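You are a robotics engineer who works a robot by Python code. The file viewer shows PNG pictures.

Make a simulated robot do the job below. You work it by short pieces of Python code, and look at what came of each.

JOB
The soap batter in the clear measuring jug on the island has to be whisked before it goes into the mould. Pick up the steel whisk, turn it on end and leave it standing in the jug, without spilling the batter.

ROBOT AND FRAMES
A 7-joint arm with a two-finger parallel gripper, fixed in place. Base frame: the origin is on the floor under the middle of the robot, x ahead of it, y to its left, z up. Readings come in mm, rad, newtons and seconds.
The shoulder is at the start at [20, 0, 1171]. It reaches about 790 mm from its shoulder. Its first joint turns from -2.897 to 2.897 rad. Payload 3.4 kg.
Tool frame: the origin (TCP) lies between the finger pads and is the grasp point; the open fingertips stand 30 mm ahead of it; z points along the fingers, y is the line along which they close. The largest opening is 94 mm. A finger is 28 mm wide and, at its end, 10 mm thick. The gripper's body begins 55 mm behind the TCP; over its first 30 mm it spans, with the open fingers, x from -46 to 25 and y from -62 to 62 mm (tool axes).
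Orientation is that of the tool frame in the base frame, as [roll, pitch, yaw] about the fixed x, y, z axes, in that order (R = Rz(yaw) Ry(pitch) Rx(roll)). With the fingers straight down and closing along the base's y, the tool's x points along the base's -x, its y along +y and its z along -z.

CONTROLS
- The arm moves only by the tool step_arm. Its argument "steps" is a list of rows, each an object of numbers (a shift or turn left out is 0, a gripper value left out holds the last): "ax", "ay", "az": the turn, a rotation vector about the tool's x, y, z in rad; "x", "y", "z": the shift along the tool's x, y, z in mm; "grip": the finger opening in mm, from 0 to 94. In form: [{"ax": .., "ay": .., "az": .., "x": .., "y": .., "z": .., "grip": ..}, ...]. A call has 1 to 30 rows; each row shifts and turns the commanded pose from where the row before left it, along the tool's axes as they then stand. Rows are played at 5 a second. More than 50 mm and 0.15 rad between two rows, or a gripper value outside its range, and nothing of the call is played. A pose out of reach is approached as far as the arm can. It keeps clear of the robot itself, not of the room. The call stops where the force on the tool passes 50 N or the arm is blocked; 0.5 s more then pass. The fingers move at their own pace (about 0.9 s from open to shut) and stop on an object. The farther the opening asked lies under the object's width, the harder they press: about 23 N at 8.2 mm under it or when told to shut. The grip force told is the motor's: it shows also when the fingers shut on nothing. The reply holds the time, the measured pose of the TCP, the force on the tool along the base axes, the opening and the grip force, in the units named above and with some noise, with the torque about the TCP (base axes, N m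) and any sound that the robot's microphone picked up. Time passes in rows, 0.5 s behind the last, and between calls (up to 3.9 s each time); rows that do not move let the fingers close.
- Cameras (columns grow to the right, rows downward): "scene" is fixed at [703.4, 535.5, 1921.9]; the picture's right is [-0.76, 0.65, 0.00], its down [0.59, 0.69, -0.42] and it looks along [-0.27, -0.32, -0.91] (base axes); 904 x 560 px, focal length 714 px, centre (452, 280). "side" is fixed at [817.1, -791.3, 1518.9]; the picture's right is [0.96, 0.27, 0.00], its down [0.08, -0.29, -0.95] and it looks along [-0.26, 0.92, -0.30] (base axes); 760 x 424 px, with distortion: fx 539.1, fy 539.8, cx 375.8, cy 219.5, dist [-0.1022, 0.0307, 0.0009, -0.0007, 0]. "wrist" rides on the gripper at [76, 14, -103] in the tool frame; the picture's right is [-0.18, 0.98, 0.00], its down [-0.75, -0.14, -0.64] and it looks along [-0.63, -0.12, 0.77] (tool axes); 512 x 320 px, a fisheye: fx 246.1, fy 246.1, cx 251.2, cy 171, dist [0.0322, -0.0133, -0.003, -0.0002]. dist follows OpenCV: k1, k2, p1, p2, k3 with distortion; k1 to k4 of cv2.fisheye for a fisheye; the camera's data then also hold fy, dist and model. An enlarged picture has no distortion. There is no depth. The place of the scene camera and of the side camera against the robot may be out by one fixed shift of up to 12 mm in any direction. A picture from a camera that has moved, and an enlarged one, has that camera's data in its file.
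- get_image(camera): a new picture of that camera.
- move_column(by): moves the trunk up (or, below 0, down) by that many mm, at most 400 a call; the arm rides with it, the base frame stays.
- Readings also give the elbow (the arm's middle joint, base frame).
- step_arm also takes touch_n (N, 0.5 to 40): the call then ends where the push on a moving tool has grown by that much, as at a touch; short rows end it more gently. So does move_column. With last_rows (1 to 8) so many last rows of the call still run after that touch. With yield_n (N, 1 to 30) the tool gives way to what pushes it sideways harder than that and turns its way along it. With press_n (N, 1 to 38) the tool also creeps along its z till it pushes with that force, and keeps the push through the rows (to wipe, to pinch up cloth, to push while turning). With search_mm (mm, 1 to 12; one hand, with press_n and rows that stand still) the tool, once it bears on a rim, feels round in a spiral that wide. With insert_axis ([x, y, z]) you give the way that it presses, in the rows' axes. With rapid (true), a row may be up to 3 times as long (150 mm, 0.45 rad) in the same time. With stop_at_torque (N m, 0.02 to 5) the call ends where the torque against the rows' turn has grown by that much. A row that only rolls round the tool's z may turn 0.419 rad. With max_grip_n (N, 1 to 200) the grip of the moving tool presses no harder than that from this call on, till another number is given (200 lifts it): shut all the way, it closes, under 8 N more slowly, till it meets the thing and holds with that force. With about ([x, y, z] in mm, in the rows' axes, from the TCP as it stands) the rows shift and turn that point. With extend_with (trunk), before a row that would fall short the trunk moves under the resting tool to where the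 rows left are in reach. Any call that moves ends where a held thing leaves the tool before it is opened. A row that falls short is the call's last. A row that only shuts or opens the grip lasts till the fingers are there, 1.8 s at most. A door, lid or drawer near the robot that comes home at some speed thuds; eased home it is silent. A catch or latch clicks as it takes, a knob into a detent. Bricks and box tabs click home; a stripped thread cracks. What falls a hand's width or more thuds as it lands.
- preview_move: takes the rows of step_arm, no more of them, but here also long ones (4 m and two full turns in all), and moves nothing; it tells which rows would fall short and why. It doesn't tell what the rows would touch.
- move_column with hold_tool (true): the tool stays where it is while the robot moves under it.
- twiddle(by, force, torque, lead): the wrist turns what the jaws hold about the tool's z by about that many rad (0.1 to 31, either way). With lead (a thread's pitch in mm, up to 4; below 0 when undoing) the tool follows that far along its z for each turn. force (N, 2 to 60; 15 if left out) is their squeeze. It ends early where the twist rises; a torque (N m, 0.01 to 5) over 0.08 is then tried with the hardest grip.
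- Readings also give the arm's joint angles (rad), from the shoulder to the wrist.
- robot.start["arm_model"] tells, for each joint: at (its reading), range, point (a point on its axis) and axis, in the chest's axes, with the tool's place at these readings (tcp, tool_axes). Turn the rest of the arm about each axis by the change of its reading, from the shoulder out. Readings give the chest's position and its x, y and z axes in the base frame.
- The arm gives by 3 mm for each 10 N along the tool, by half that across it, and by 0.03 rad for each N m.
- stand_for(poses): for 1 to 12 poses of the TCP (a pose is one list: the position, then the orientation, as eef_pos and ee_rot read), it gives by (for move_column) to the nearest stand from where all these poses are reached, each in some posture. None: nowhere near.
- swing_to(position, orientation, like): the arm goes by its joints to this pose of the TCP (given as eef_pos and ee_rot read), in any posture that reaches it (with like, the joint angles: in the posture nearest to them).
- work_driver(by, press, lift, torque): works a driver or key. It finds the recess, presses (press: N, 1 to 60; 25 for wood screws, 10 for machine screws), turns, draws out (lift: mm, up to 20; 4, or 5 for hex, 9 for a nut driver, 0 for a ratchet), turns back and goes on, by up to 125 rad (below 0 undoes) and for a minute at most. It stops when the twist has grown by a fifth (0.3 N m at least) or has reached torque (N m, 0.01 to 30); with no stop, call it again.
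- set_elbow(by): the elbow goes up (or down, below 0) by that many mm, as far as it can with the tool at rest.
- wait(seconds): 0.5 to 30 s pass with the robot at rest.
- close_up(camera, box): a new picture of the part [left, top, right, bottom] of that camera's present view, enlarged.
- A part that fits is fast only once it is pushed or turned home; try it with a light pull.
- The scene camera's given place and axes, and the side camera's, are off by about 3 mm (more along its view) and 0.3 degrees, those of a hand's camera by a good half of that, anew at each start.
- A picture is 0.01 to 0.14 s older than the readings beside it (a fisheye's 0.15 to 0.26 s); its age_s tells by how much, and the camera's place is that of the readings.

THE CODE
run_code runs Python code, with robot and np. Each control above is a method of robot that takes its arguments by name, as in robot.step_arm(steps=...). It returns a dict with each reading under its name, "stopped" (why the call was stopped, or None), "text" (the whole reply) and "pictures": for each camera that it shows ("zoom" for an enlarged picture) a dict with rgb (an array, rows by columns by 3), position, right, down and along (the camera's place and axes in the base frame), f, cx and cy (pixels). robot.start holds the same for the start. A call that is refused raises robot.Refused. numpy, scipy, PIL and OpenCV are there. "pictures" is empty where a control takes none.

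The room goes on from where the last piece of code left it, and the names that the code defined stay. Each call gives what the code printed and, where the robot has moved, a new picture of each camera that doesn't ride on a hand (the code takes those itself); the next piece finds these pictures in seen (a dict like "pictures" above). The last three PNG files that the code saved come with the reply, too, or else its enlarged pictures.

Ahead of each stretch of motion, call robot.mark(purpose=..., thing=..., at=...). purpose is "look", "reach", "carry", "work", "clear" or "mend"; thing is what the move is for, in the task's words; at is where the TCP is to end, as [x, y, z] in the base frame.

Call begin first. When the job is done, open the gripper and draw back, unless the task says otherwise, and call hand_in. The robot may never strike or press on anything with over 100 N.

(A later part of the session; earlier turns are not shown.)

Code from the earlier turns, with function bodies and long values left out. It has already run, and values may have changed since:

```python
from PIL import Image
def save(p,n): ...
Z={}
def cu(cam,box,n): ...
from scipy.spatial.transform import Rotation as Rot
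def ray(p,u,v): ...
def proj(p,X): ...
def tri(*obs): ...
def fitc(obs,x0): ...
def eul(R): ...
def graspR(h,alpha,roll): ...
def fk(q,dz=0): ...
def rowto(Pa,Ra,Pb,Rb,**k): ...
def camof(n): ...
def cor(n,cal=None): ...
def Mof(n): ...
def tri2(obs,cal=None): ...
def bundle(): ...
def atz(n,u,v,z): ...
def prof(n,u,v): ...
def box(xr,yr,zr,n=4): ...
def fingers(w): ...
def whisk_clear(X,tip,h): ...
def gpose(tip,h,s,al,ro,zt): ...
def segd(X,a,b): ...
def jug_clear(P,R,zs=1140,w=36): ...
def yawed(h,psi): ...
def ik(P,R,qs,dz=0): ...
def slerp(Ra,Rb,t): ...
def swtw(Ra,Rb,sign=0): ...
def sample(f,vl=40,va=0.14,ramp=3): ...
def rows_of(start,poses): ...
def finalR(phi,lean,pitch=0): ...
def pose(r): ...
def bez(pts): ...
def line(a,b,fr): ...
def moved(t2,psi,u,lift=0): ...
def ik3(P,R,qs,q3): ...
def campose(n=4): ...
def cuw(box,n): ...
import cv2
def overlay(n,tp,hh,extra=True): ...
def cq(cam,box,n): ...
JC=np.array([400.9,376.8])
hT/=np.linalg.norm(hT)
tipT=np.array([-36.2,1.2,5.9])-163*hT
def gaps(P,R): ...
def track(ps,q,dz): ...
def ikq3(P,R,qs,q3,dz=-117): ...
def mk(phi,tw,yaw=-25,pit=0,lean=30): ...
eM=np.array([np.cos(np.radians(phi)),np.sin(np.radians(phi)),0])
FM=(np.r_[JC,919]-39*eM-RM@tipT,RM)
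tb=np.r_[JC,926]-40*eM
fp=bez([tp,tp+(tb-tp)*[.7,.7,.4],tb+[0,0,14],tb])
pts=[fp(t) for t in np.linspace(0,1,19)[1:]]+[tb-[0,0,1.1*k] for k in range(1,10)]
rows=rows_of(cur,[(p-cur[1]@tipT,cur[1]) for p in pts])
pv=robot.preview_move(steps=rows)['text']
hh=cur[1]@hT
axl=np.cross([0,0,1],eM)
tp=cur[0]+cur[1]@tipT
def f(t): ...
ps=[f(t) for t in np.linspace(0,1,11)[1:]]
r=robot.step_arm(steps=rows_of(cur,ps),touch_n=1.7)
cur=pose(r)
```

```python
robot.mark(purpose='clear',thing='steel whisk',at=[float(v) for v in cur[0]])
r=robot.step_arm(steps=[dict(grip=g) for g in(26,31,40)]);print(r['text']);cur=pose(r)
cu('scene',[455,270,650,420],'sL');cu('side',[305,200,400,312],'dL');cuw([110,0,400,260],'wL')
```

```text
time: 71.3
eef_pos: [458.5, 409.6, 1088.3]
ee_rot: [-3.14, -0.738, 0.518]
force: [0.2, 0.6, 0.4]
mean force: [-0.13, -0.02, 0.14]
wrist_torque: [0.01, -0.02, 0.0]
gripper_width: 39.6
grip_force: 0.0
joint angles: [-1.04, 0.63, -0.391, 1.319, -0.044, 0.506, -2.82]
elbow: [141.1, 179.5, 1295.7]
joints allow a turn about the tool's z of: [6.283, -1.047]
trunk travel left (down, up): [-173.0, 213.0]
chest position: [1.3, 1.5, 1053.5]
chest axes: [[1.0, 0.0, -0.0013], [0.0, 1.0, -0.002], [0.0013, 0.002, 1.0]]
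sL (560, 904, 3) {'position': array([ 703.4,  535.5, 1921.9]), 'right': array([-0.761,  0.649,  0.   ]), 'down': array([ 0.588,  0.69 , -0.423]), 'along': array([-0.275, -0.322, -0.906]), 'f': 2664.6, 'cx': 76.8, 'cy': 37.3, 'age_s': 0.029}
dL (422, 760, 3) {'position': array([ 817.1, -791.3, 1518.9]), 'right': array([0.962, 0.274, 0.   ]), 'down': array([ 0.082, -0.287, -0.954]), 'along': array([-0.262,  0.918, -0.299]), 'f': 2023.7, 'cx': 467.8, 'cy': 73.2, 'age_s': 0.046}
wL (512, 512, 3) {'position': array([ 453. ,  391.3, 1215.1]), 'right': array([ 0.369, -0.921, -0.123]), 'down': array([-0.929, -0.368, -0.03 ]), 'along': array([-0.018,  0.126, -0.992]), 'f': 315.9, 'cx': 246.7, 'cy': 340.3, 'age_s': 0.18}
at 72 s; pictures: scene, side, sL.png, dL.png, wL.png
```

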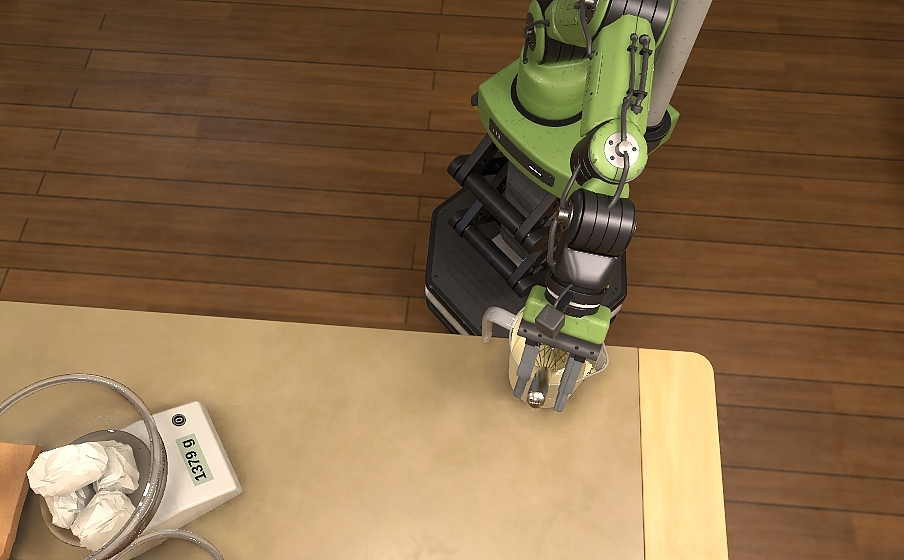

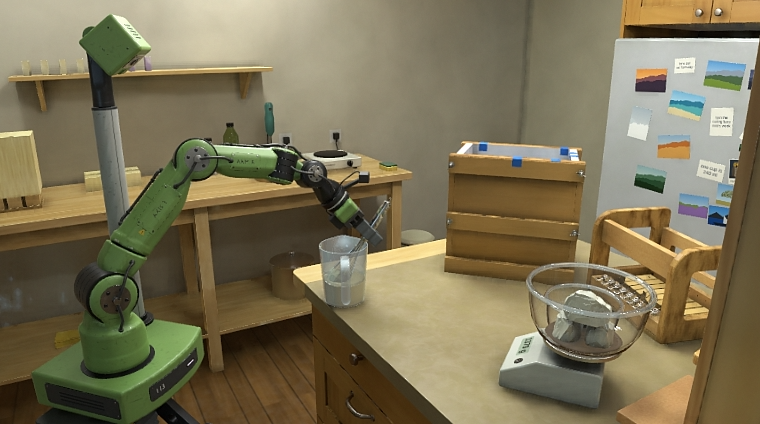

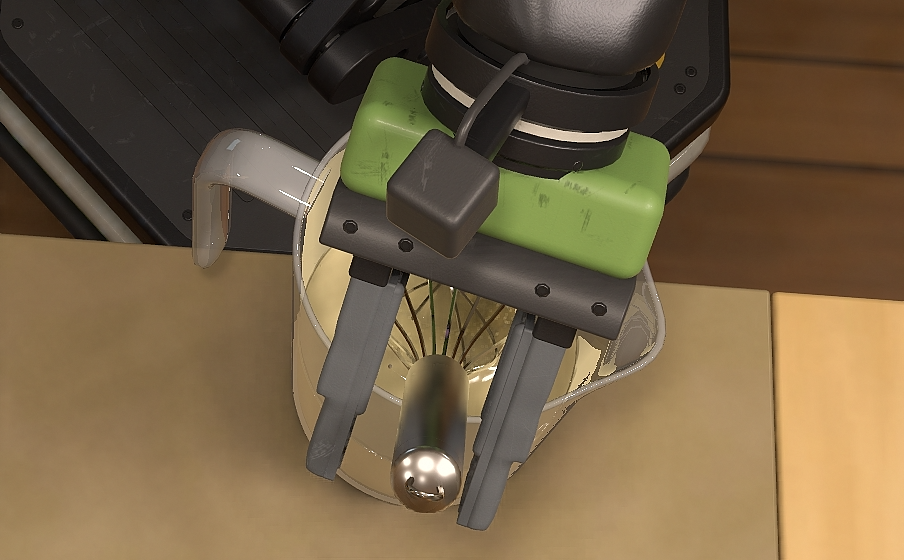

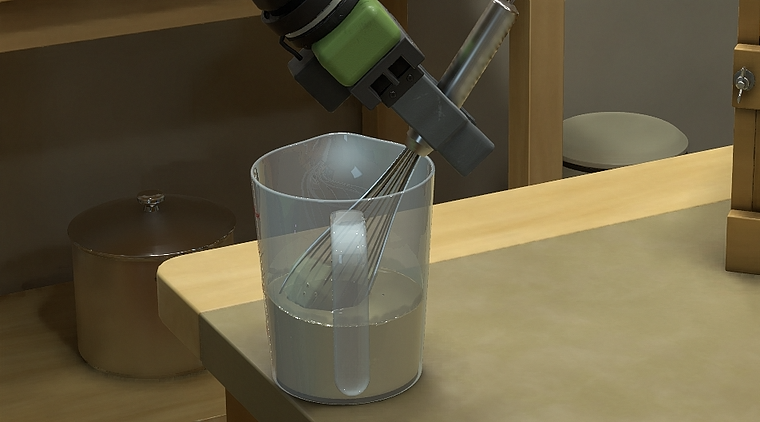

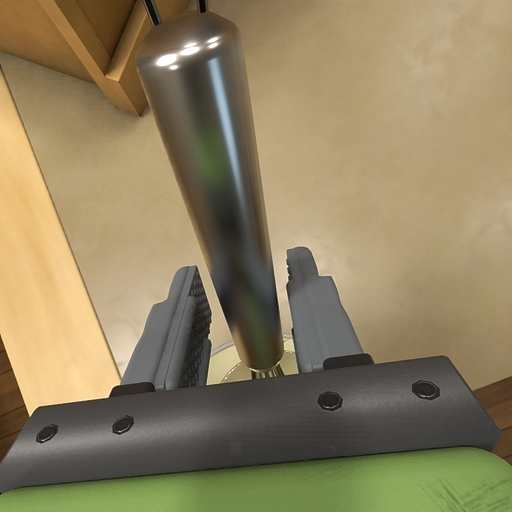

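```python
def series(n,tag,box=[305,190,405,312],cam='side',crop=(200,560)):
    ims=[]
    for i in range(n):
        p=cq(cam,box,'%s%s%d'%('d' if cam=='side' else 's',tag,i));ims.append(p['rgb'][:,crop[0]:crop[1]])
    return ims
ims=series(8,'M')
Image.fromarray(np.concatenate([np.concatenate(ims[:4],1),np.concatenate(ims[4:],1)],0).astype('uint8')).save('dM.png')
cu('scene',[445,280,640,430],'sM')
cuw([110,0,400,260],'wM')
```

```text
sM (560, 904, 3) {'position': array([ 703.4,  535.5, 1921.9]), 'right': array([-0.761,  0.649,  0.   ]), 'down': array([ 0.588,  0.69 , -0.423]), 'along': array([-0.275, -0.322, -0.906]), 'f': 2664.6, 'cx': 114.1, 'cy': 0.0, 'age_s': 0.054}
wM (512, 512, 3) {'position': array([ 453.2,  391.4, 1215.3]), 'right': array([ 0.37 , -0.921, -0.123]), 'down': array([-0.929, -0.369, -0.031]), 'along': array([-0.017,  0.126, -0.992]), 'f': 315.9, 'cx': 246.7, 'cy': 340.3, 'age_s': 0.175}
at 78 s; pictures: dM.png, sM.png, wM.png
```

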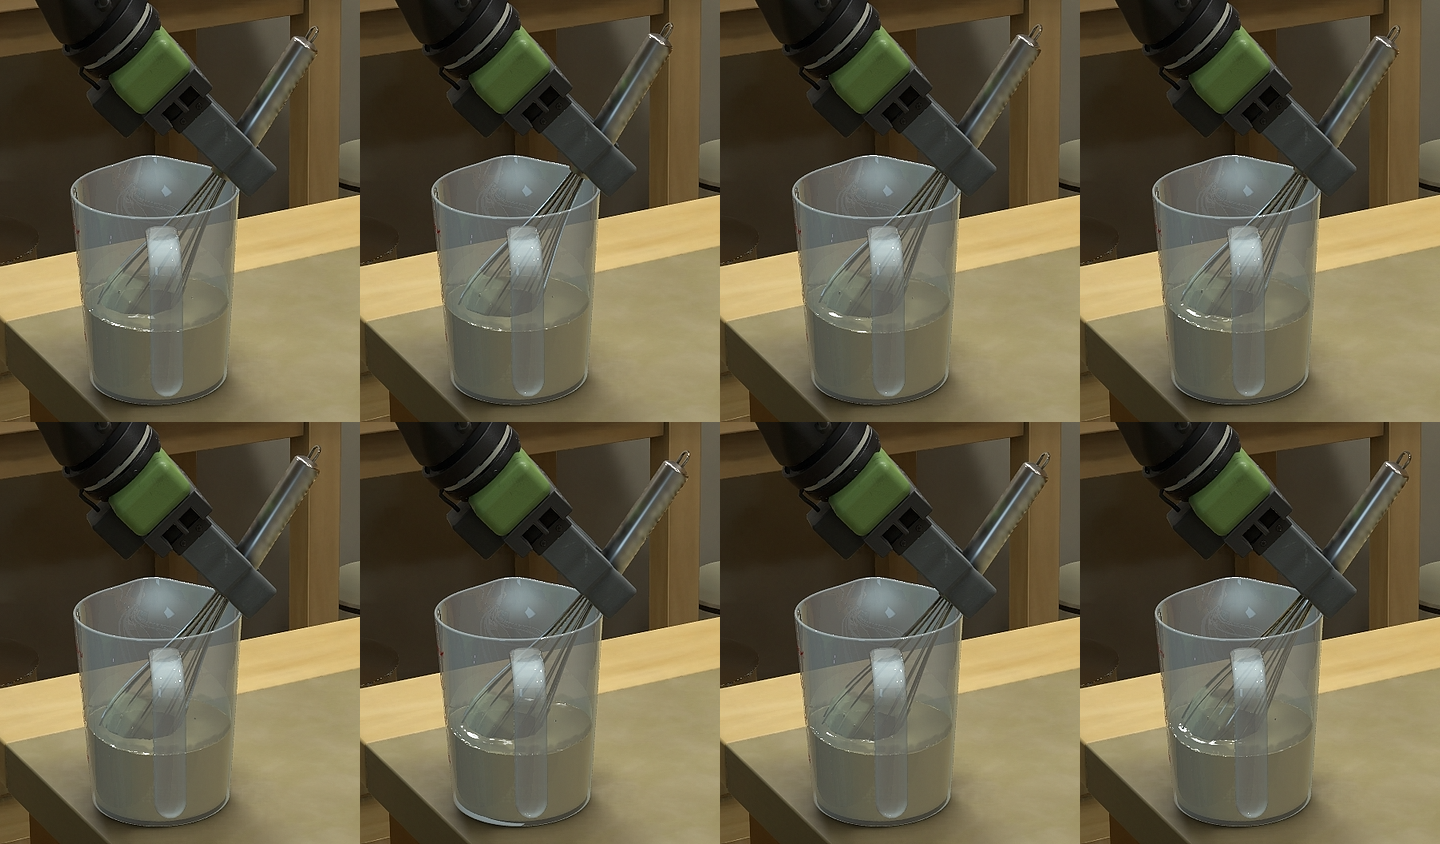

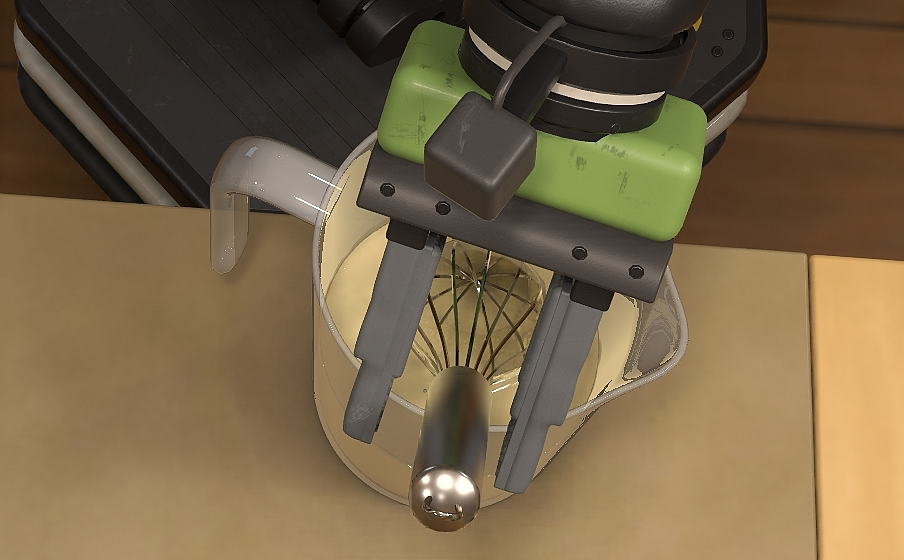

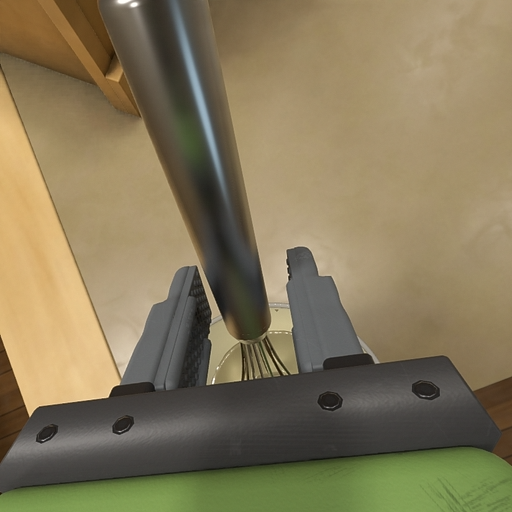

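```python
T,e=tri2([('sM',443,499),('dM7',515,45)]);JC=np.array([418.,386.3])
N=np.r_[JC,1068]+49.7*eM;hw=(T-N)/np.linalg.norm(T-N)
g=N+hw*(214-163)+3*eM
tg=(g+6*cur[1][:,2],cur[1]);d=cur[1].T@(tg[0]-cur[0])
print(T,e,np.linalg.norm(T-N),hw,d)
assert np.linalg.norm(d)<55 and d[0]>10
rows=[dict(x=float(d[0]*.35),z=float(d[2]*.15)),dict(x=float(d[0]*.4),z=float(d[2]*.5)),dict(x=float(d[0]*.25),z=float(d[2]*.35)),dict(grip=0)]
robot.mark(purpose='mend',thing='steel whisk',at=[float(v) for v in tg[0]])
r=robot.step_arm(steps=rows,max_grip_n=9);print(r['text']);cur=pose(r)
cu('scene',[445,280,640,430],'sN');cu('side',[305,185,410,312],'dN');cuw([110,0,400,260],'wN')
```

```text
[ 512.863  446.295 1156.545] [-1.622 -0.272  0.451  1.622  0.272 -0.451] 108.44779229576567 [0.478 0.324 0.816] [40.497 -2.385 13.988]
time: 80.0
eef_pos: [492.2, 430.8, 1105.5]
ee_rot: [-3.139, -0.738, 0.518]
force: [1.1, -0.1, -0.1]
wrist_torque: [-0.06, 0.04, 0.01]
gripper_width: 24.7
grip_force: 9.1
joint angles: [-0.944, 0.757, -0.356, 0.998, -0.099, 0.686, -2.796]
elbow: [174.3, 188.1, 1263.6]
joints allow a turn about the tool's z of: [6.283, -1.222]
trunk travel left (down, up): [-173.0, 213.0]
chest position: [1.5, 1.5, 1053.5]
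chest axes: [[1.0, 0.0, -0.0014], [0.0, 1.0, -0.0021], [0.0014, 0.0021, 1.0]]
sN (560, 904, 3) {'position': array([ 703.4,  535.5, 1921.9]), 'right': array([-0.761,  0.649,  0.   ]), 'down': array([ 0.588,  0.69 , -0.423]), 'along': array([-0.275, -0.322, -0.906]), 'f': 2664.6, 'cx': 114.1, 'cy': 0.0, 'age_s': 0.03}
dN (422, 760, 3) {'position': array([ 817.1, -791.3, 1518.9]), 'right': array([0.962, 0.274, 0.   ]), 'down': array([ 0.082, -0.287, -0.954]), 'along': array([-0.262,  0.918, -0.299]), 'f': 1785.4, 'cx': 440.7, 'cy': 114.2, 'age_s': 0.043}
wN (512, 512, 3) {'position': array([ 488.3,  410.5, 1230.7]), 'right': array([ 0.371, -0.92 , -0.126]), 'down': array([-0.928, -0.37 , -0.031]), 'along': array([-0.018,  0.129, -0.992]), 'f': 315.9, 'cx': 246.7, 'cy': 340.3, 'age_s': 0.167}
at 81 s; pictures: scene, side, sN.png, dN.png, wN.png
```

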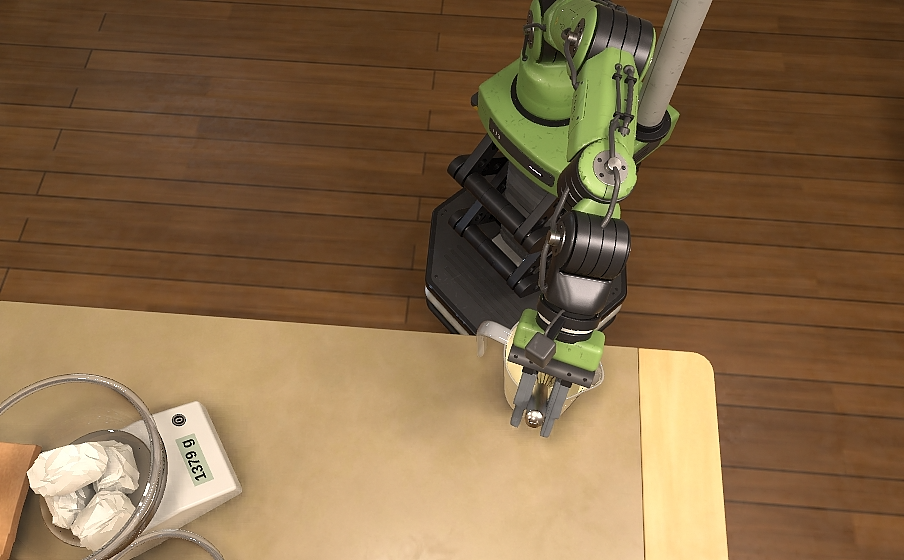

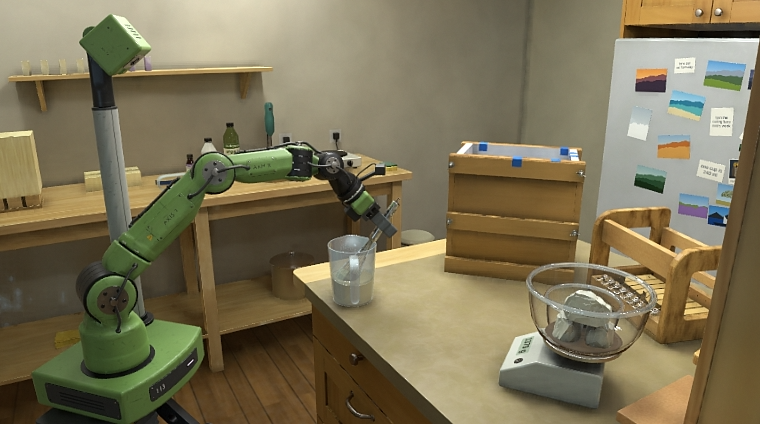

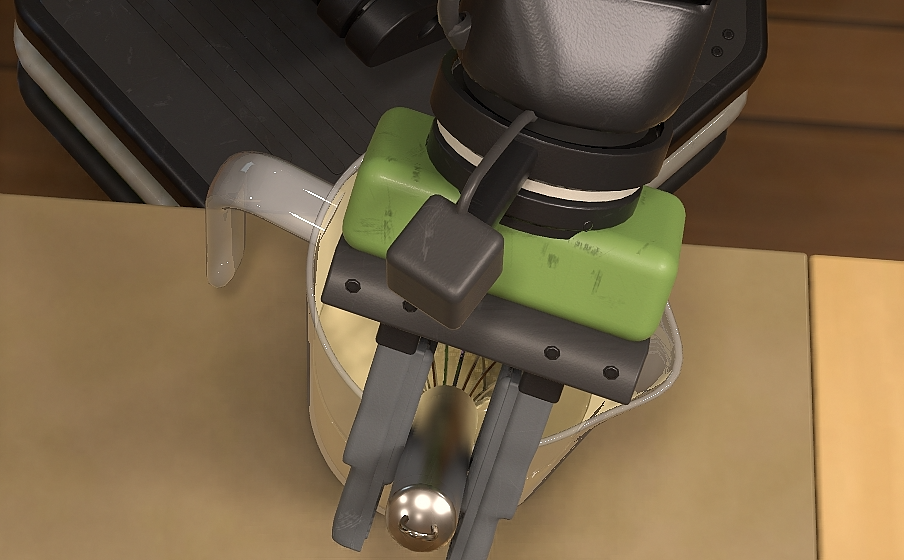

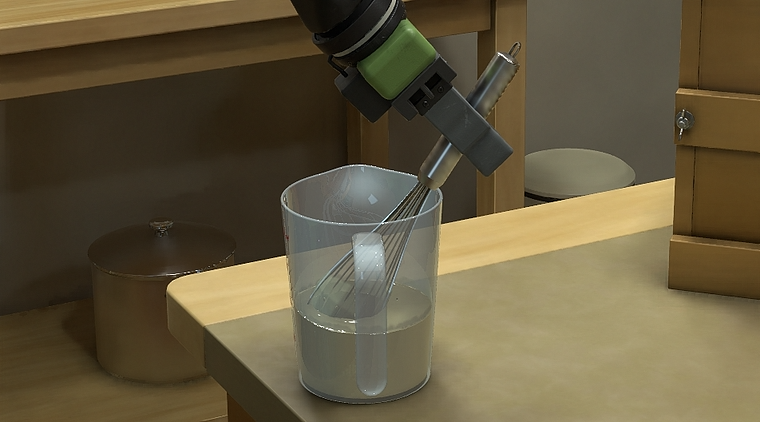

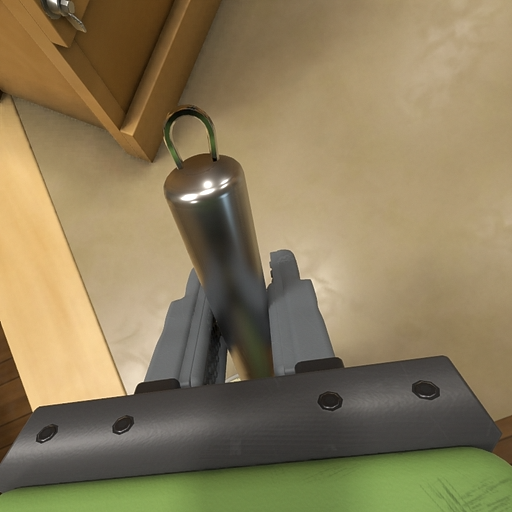

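```python
ims=series(2,'O',box=[305,185,410,312])
for i in range(2):
    w=robot.wait(seconds=1.0);print(w['time'],w.get('mean force'),w['force'],w['wrist_torque'])
    ims+=series(1,'P',box=[305,185,410,312])
r=w
Image.fromarray(np.concatenate(ims,1).astype('uint8')).save('dO.png')
cu('scene',[445,290,640,440],'sO');cu('side',[315,190,410,310],'dO2')
```

```text
83.0 [0.11, -0.07, -0.08] [-0.2, 0.7, -1.2] [-0.05, -0.04, 0.03]
84.0 [0.0, -0.11, 0.07] [0.6, -0.3, 0.0] [0.04, -0.01, -0.04]
sO (560, 904, 3) {'position': array([ 703.4,  535.5, 1921.9]), 'right': array([-0.761,  0.649,  0.   ]), 'down': array([ 0.588,  0.69 , -0.423]), 'along': array([-0.275, -0.322, -0.906]), 'f': 2664.6, 'cx': 114.1, 'cy': -37.3, 'age_s': 0.021}
dO2 (422, 760, 3) {'position': array([ 817.1, -791.3, 1518.9]), 'right': array([0.962, 0.274, 0.   ]), 'down': array([ 0.082, -0.287, -0.954]), 'along': array([-0.262,  0.918, -0.299]), 'f': 1890.1, 'cx': 426.7, 'cy': 103.4, 'age_s': 0.039}
at 84 s; pictures: scene, side, dO.png, sO.png, dO2.png
```

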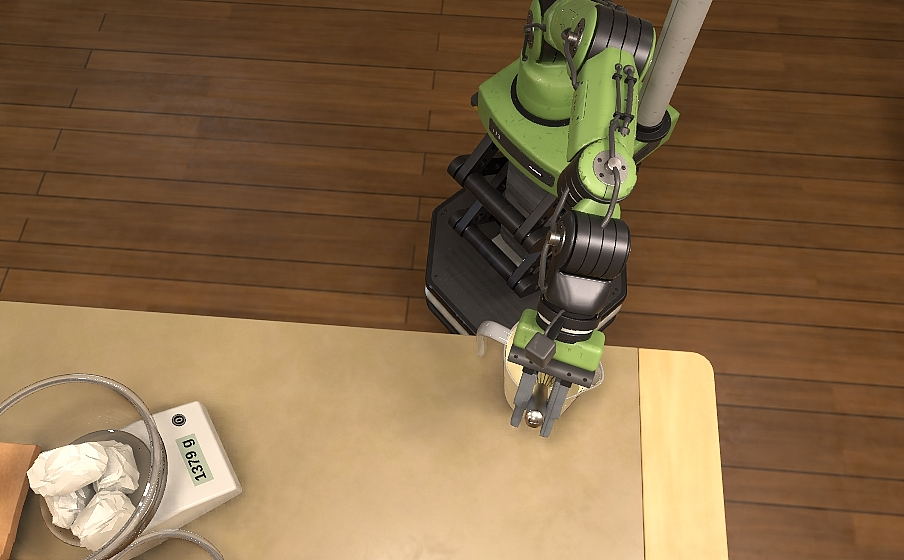

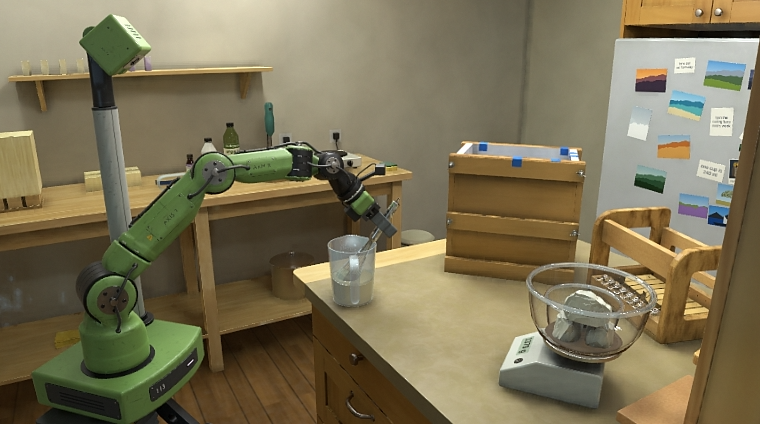

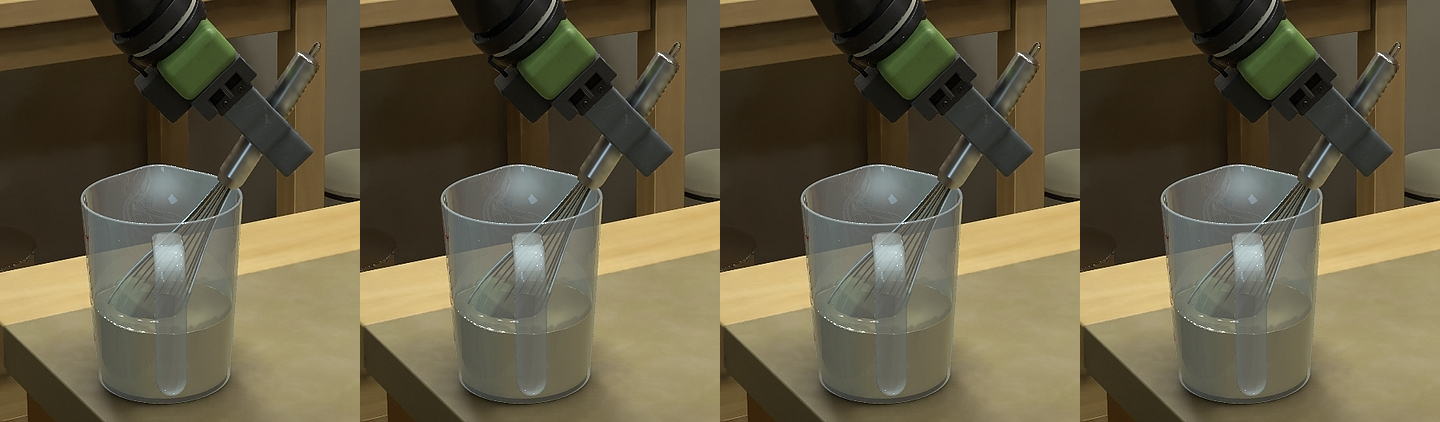

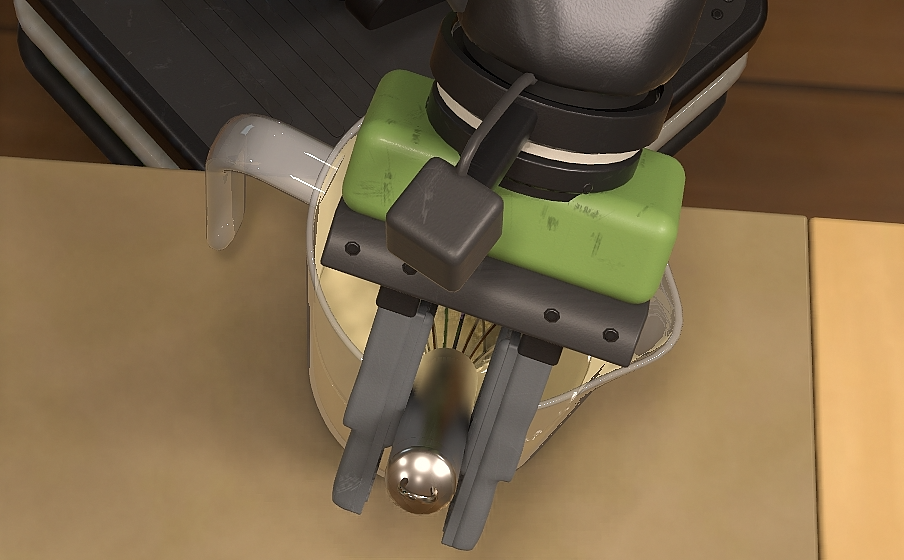

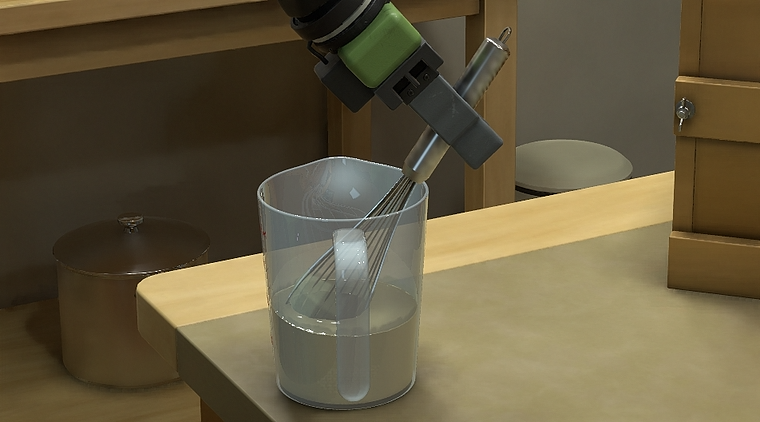

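```python
cu('side',[345,222,395,262],'dO3');cuw([150,20,350,230],'wO');cu('side',[365,192,415,232],'dO4')
def mapto(n1,n2,pts,z,d):
    return [tuple(proj(cor(n2),atz(n1,u,v,z)+d)) for u,v in pts]
print(fitc([('sO',[(310,230),(320,175),(358,122),(323,297),(358,351),(545,402)]),('dO2',[(259,195),(273,210),(300,218),(340,221),(385,217),(415,207),(427,193),(275,178),(400,171)])],[420,390,1060,58]))
print(fitc([('sO',[(309,375),(318,412),(340,446),(530,458)]),('dO2',[(277,385),(292,400),(320,408),(350,409),(385,404),(410,391)])],[420,390,915,50]))
print(atz('sO',219,246,940)-atz('sG',205,261,940),atz('sO',682,310,1060)-atz('sG',666,322,1060))
```

```text
dO3 (422, 760, 3) {'position': array([ 817.1, -791.3, 1518.9]), 'right': array([0.962, 0.274, 0.   ]), 'down': array([ 0.082, -0.287, -0.954]), 'along': array([-0.262,  0.918, -0.299]), 'f': 5687.1, 'cx': 441.5, 'cy': -26.4, 'age_s': 0.039}
wO (512, 512, 3) {'position': array([ 488.3,  410.5, 1230.6]), 'right': array([ 0.371, -0.92 , -0.126]), 'down': array([-0.928, -0.37 , -0.031]), 'along': array([-0.018,  0.129, -0.992]), 'f': 512.1, 'cx': 259.3, 'cy': 379.9, 'age_s': 0.168}
dO4 (422, 760, 3) {'position': array([ 817.1, -791.3, 1518.9]), 'right': array([0.962, 0.274, 0.   ]), 'down': array([ 0.082, -0.287, -0.954]), 'along': array([-0.262,  0.918, -0.299]), 'f': 5687.1, 'cx': 229.8, 'cy': 289.7, 'age_s': 0.039}
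(array([ 423.72 ,  387.799, 1059.038,   58.289]), array([-0.3,  0.5,  0.6, -0.5, -0.3,  0.6,  0.5,  0.6, -0.2, -1.2, -0.1,
        0.6,  0.4, -1. , -0.3]))
(array([423.614, 388.564, 915.408,  50.653]), array([-0.5,  0.1,  0.3, -0.3, -0.1,  0.6,  0.1, -0.8,  0.3,  0.4]))
[23.068 12.417  0.   ] [21.288 10.801  0.   ]
at 84 s; pictures: dO3.png, wO.png, dO4.png
```

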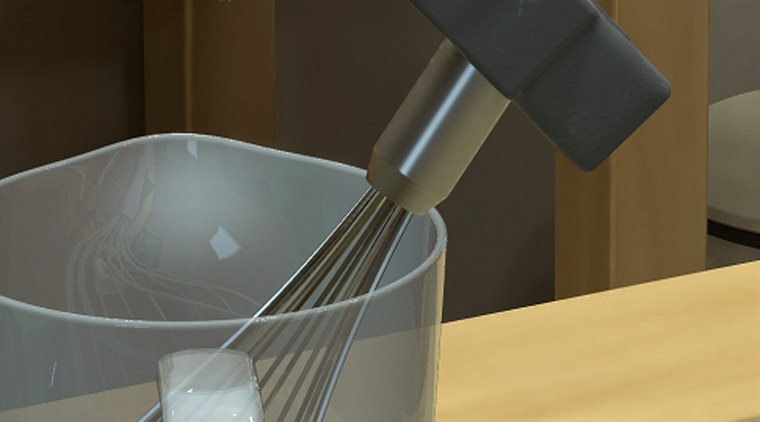

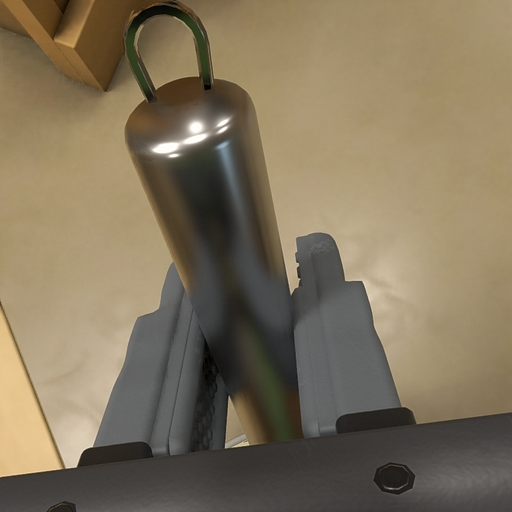

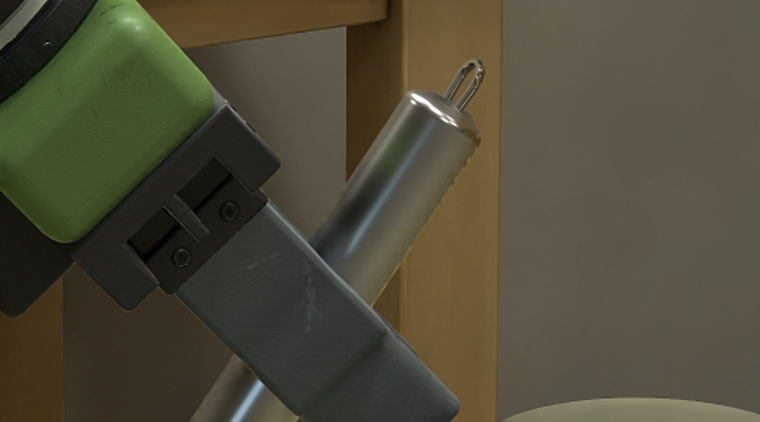

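```python
JK=np.array([400.9,376.8]);JC=np.array([423.5,388.3])
cur=((cur[0]+pose(r)[0])/2,pose(r)[1]);print(cur[0])
def onplane(n,u,v,P,nn):
    o,d=ray(cor(n),u,v);return o+d*((P-o)@nn)/(d@nn)
PK=np.array([458.3,409.5,1088.6])
def rel(X,J): d=X-np.r_[J,0];return np.array([d@eM,d@axl,d[2]])
TK,e1=tri2([('sK',418,441),('dK',490,15)]);TO,e2=tri2([('sO',419,485),('dO4',452,105)]);print(rel(TK,JK),e1,rel(TO,JC),e2)
NK=onplane('dK2',372,238,PK,axl);TK=onplane('dK',490,15,PK,axl)
NO=onplane('dO3',396,196,cur[0],axl);TO=onplane('dO4',452,105,cur[0],axl)
for N,T,J in((NK,TK,JK),(NO,TO,JC)):
    hh=(T-N)/np.linalg.norm(T-N);print(rel(N,J),rel(T,J),np.linalg.norm(T-N),np.degrees(np.arccos(hh[2])),rel(N-163*hh,J))
print('rim right',rel(onplane('dK2',441,255,np.r_[JK,0],axl),JK),rel(onplane('dO3',447,238,np.r_[JC,0],axl),JC))
print('wire left',rel(onplane('dK',281,303,PK,axl),JK),rel(onplane('dO2',288,301,cur[0],axl),JC))
print('wrist',cur[1].T@(onplane('wO',180,94,cur[0],cur[1][:,1])-cur[0]),cur[1].T@(TO-cur[0]),cur[1].T@(NO-cur[0]))
```

```text
[ 492.2  430.8 1105.5]
[ 101.187    0.187 1156.75 ] [ 0.336  0.061 -0.105 -0.336 -0.061  0.105] [ 114.103    1.555 1159.236] [ 0.218  0.036 -0.058 -0.218 -0.036  0.058]
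[  43.589   -0.381 1059.322] [ 100.687   -0.381 1157.056] 113.1904203593585 30.29414034131846 [-38.634  -0.381 918.58 ]
[  49.837    2.456 1064.205] [ 114.137    2.456 1159.053] 114.58970244486753 34.134560365990154 [-41.629   2.456 929.286]
rim right [  60.993   -0.    1053.179] [  61.566    0.    1053.529]
wire left [-41.358  -0.381 969.326] [-40.583   2.456 978.984]
wrist [ 60.567   0.    -19.904] [ 60.734  -0.298 -17.153] [-50.65    0.26    9.755]
at 84 s; pictures: none, as the robot has not moved
```

```python
hh=(TO-NO)/np.linalg.norm(TO-NO);tipT=cur[1].T@(NO-163*hh-cur[0]);hT=cur[1].T@hh;REF=cur;L0=np.degrees(np.arccos(hh[2]))
def wp(e,z,lean,lat=0):
    R=Rot.from_rotvec(axl*np.radians(lean-L0)).as_matrix()@REF[1];return np.r_[JC,z]+e*eM+lat*axl-R@tipT,R
ps=[wp(-40.4,927.5,31.9,1.5),wp(-39.3,920.4,30.2,0)]
robot.mark(purpose='mend',thing='steel whisk',at=[float(v) for v in wp(-40.3,918.7,31.2)[0]])
r=robot.step_arm(steps=rows_of(cur,ps)+[{}]*7);print(r['text']);cur=pose(r);CMD=ps[-1]
print(rel(cur[0]+cur[1]@tipT,JC),np.degrees(np.arccos((cur[1]@hT)[2])))
cu('scene',[445,290,640,440],'sQ');cu('side',[315,190,410,310],'dQ2');cu('side',[345,222,395,262],'dQ3')
```

```text
time: 85.8
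eef_pos: [484.9, 423.8, 1104.7]
ee_rot: [-3.14, -0.803, 0.519]
force: [1.5, -0.2, -0.2]
mean force: [0.41, 0.24, -0.02]
wrist_torque: [0.02, -0.03, 0.01]
gripper_width: 24.9
grip_force: 9.0
joint angles: [-1.005, 0.688, -0.398, 1.189, -0.061, 0.511, -2.813]
elbow: [151.3, 182.2, 1280.4]
joints allow a turn about the tool's z of: [6.283, -1.571]
trunk travel left (down, up): [-173.0, 213.0]
chest position: [1.5, 1.5, 1053.5]
chest axes: [[1.0, 0.0, -0.0014], [0.0, 1.0, -0.0021], [0.0014, 0.0021, 1.0]]
[-39.747  -0.425 920.91 ] 30.410798248700793
sQ (560, 904, 3) {'position': array([ 703.4,  535.5, 1921.9]), 'right': array([-0.761,  0.649,  0.   ]), 'down': array([ 0.588,  0.69 , -0.423]), 'along': array([-0.275, -0.322, -0.906]), 'f': 2664.6, 'cx': 114.1, 'cy': -37.3, 'age_s': 0.024}
dQ2 (422, 760, 3) {'position': array([ 817.1, -791.3, 1518.9]), 'right': array([0.962, 0.274, 0.   ]), 'down': array([ 0.082, -0.287, -0.954]), 'along': array([-0.262,  0.918, -0.299]), 'f': 1890.1, 'cx': 426.7, 'cy': 103.4, 'age_s': 0.037}
dQ3 (422, 760, 3) {'position': array([ 817.1, -791.3, 1518.9]), 'right': array([0.962, 0.274, 0.   ]), 'down': array([ 0.082, -0.287, -0.954]), 'along': array([-0.262,  0.918, -0.299]), 'f': 5687.1, 'cx': 441.5, 'cy': -26.4, 'age_s': 0.029}
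at 87 s; pictures: scene, side, sQ.png, dQ2.png, dQ3.png
```

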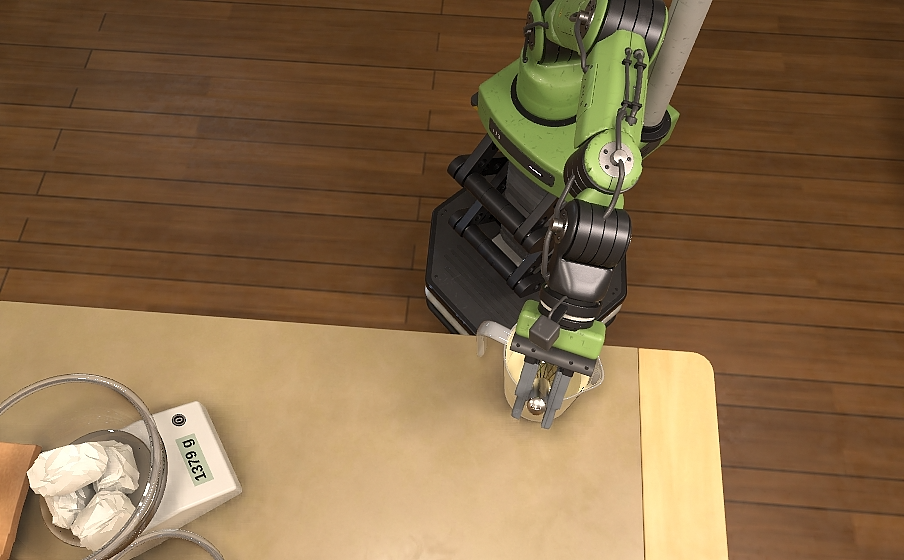

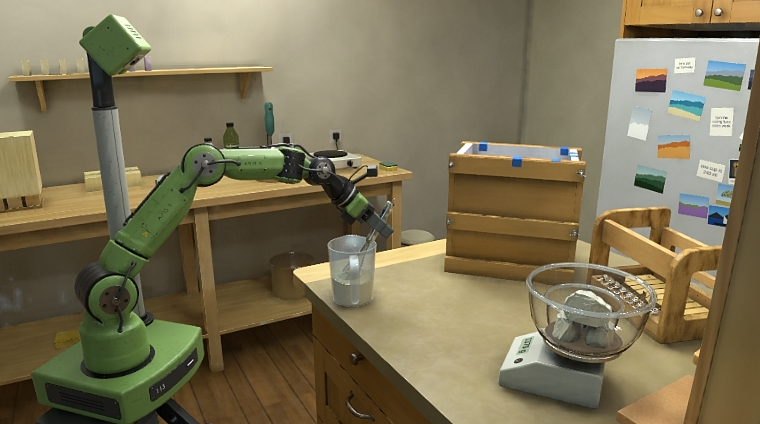

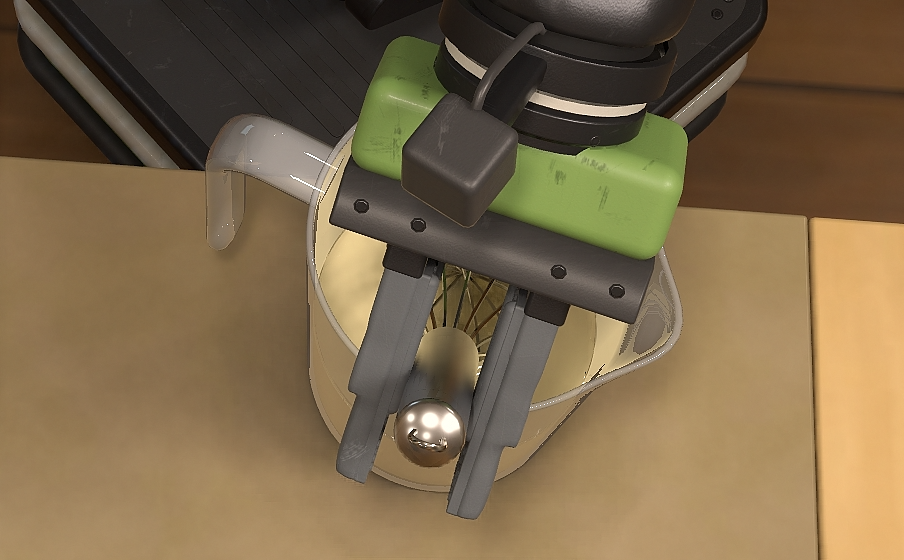

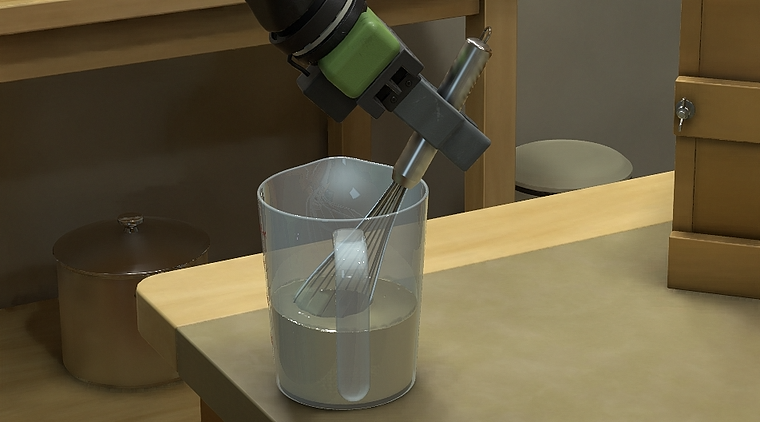

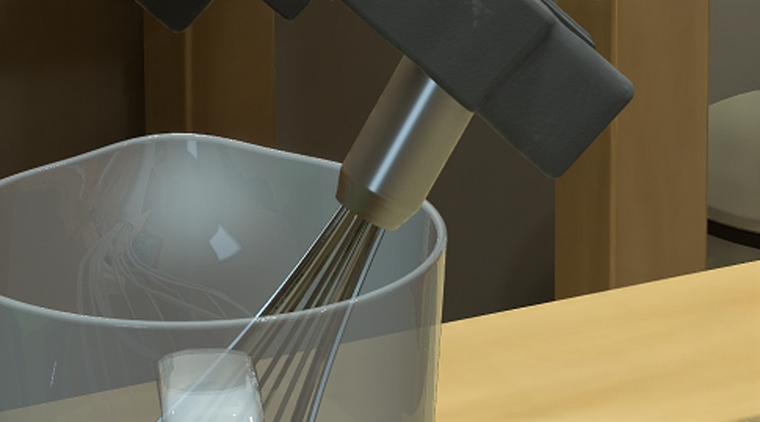

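```python
def state(N,T):
    hh=(T-N)/np.linalg.norm(T-N);print('neck',rel(N,JC),'top',rel(T,JC),round(np.linalg.norm(T-N),1),'lean',round(np.degrees(np.arccos(hh[2])),1),'tip',rel(N-163*hh,JC))
state(onplane('dQ3',366,211,cur[0],axl),onplane('dQ2',478,42,cur[0],axl))
ims=[]
for i in range(3):
    w=robot.wait(seconds=1.0);print(w['time'],w.get('mean force'),w['wrist_torque'],w['eef_pos'])
    ims+=series(1,'R',box=[322,265,382,310],crop=(90,670))
r=w
Image.fromarray(np.concatenate(ims,1).astype('uint8')).save('dR.png')
cu('side',[345,222,395,262],'dR3');cu('side',[365,192,415,232],'dR4')
```

```text
neck [  42.017    0.044 1062.001] top [  97.094    0.044 1160.89 ] 113.2 lean 29.1 tip [-37.295   0.044 919.597]
88.0 [0.07, -0.07, -0.08] [0.03, -0.02, -0.01] [484.8, 423.8, 1104.5]
89.0 [0.14, 0.36, 0.13] [0.03, -0.04, -0.02] [484.9, 423.8, 1104.5]
90.0 [0.25, 0.08, -0.09] [0.01, -0.06, 0.02] [484.8, 423.8, 1104.5]
dR3 (422, 760, 3) {'position': array([ 817.1, -791.3, 1518.9]), 'right': array([0.962, 0.274, 0.   ]), 'down': array([ 0.082, -0.287, -0.954]), 'along': array([-0.262,  0.918, -0.299]), 'f': 5687.1, 'cx': 441.5, 'cy': -26.4, 'age_s': 0.029}
dR4 (422, 760, 3) {'position': array([ 817.1, -791.3, 1518.9]), 'right': array([0.962, 0.274, 0.   ]), 'down': array([ 0.082, -0.287, -0.954]), 'along': array([-0.262,  0.918, -0.299]), 'f': 5687.1, 'cx': 229.8, 'cy': 289.7, 'age_s': 0.029}
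at 90 s; pictures: scene, side, dR.png, dR3.png, dR4.png
```

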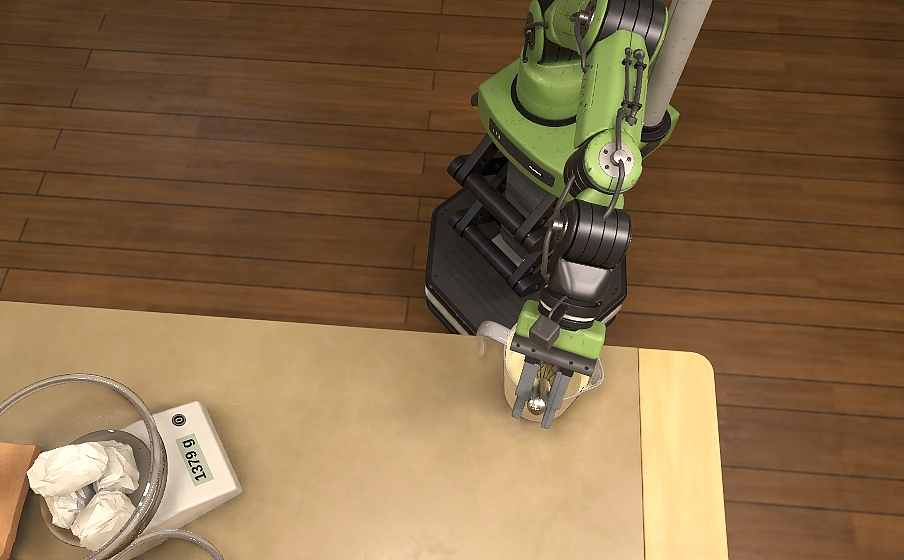

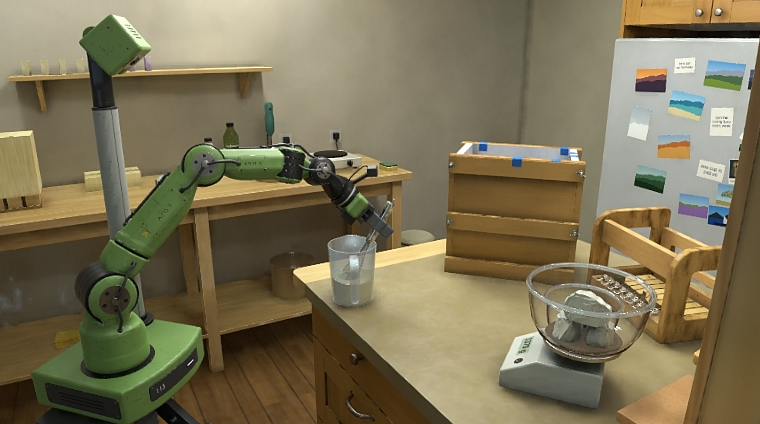

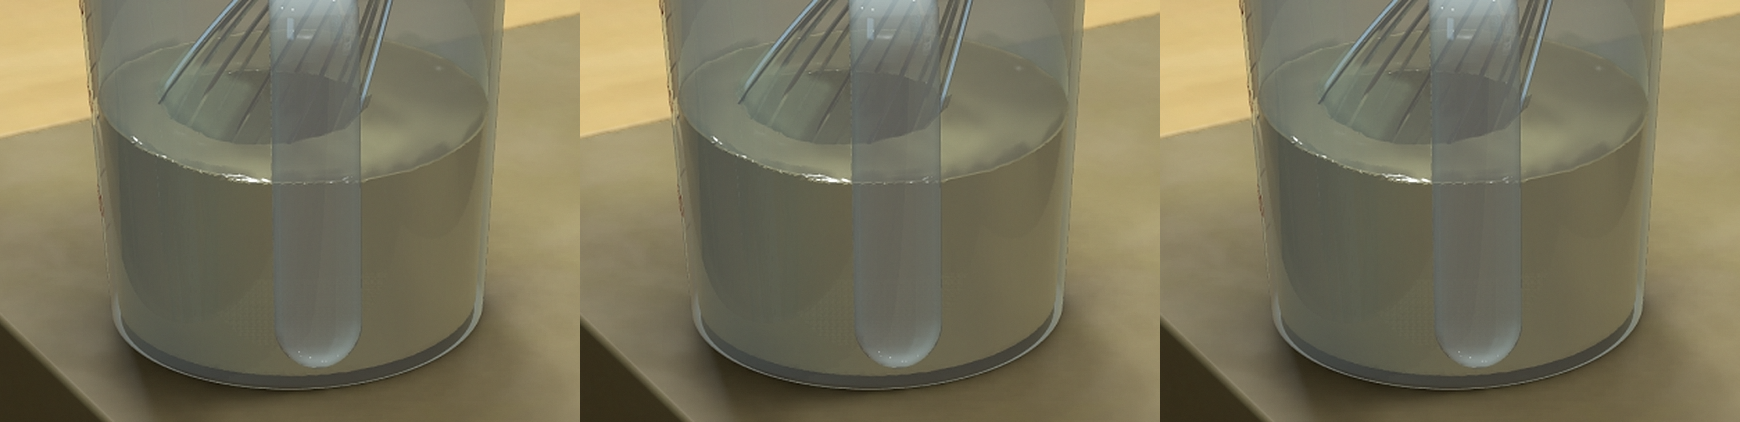

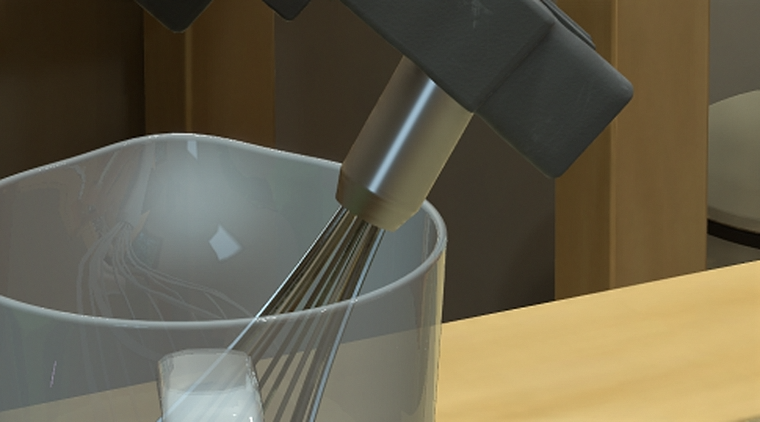

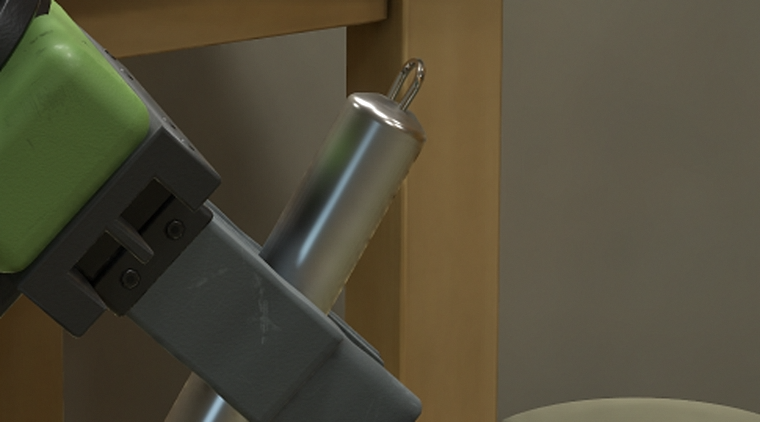

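```python
prev=ims;ims=[prev[-1]]
for i in range(3):
    w=robot.wait(seconds=2.0);print(w['time'],w.get('mean force'),w['wrist_torque'],w['eef_pos'])
    ims+=series(1,'R',box=[322,265,382,310],crop=(90,670))
r=w
def dif(a,b):
    a=cv2.GaussianBlur(a.astype(float),(0,0),1.2);b=cv2.GaussianBlur(b.astype(float),(0,0),1.2);return np.clip(np.abs(a*b.mean()/a.mean()-b)*12,0,255)
Image.fromarray(np.concatenate([np.concatenate(ims[1:],1),np.concatenate([dif(a,b) for a,b in zip(ims,ims[1:])],1)],0).astype('uint8')).save('dS.png')
Image.fromarray(np.concatenate([dif(Z['dN']['rgb'],Z['dO0']['rgb']),dif(Z['dO1']['rgb'],Z['dP0']['rgb'])],1).astype('uint8')).save('dS2.png')
```

```text
92.0 [-0.11, 0.06, 0.06] [0.02, -0.02, -0.02] [484.8, 423.8, 1104.5]
94.0 [0.05, 0.05, 0.1] [0.02, 0.0, 0.04] [484.8, 423.7, 1104.5]
96.0 [0.12, 0.07, 0.02] [-0.03, -0.03, -0.02] [484.8, 423.7, 1104.5]
at 96 s; pictures: scene, side, dS.png, dS2.png
```

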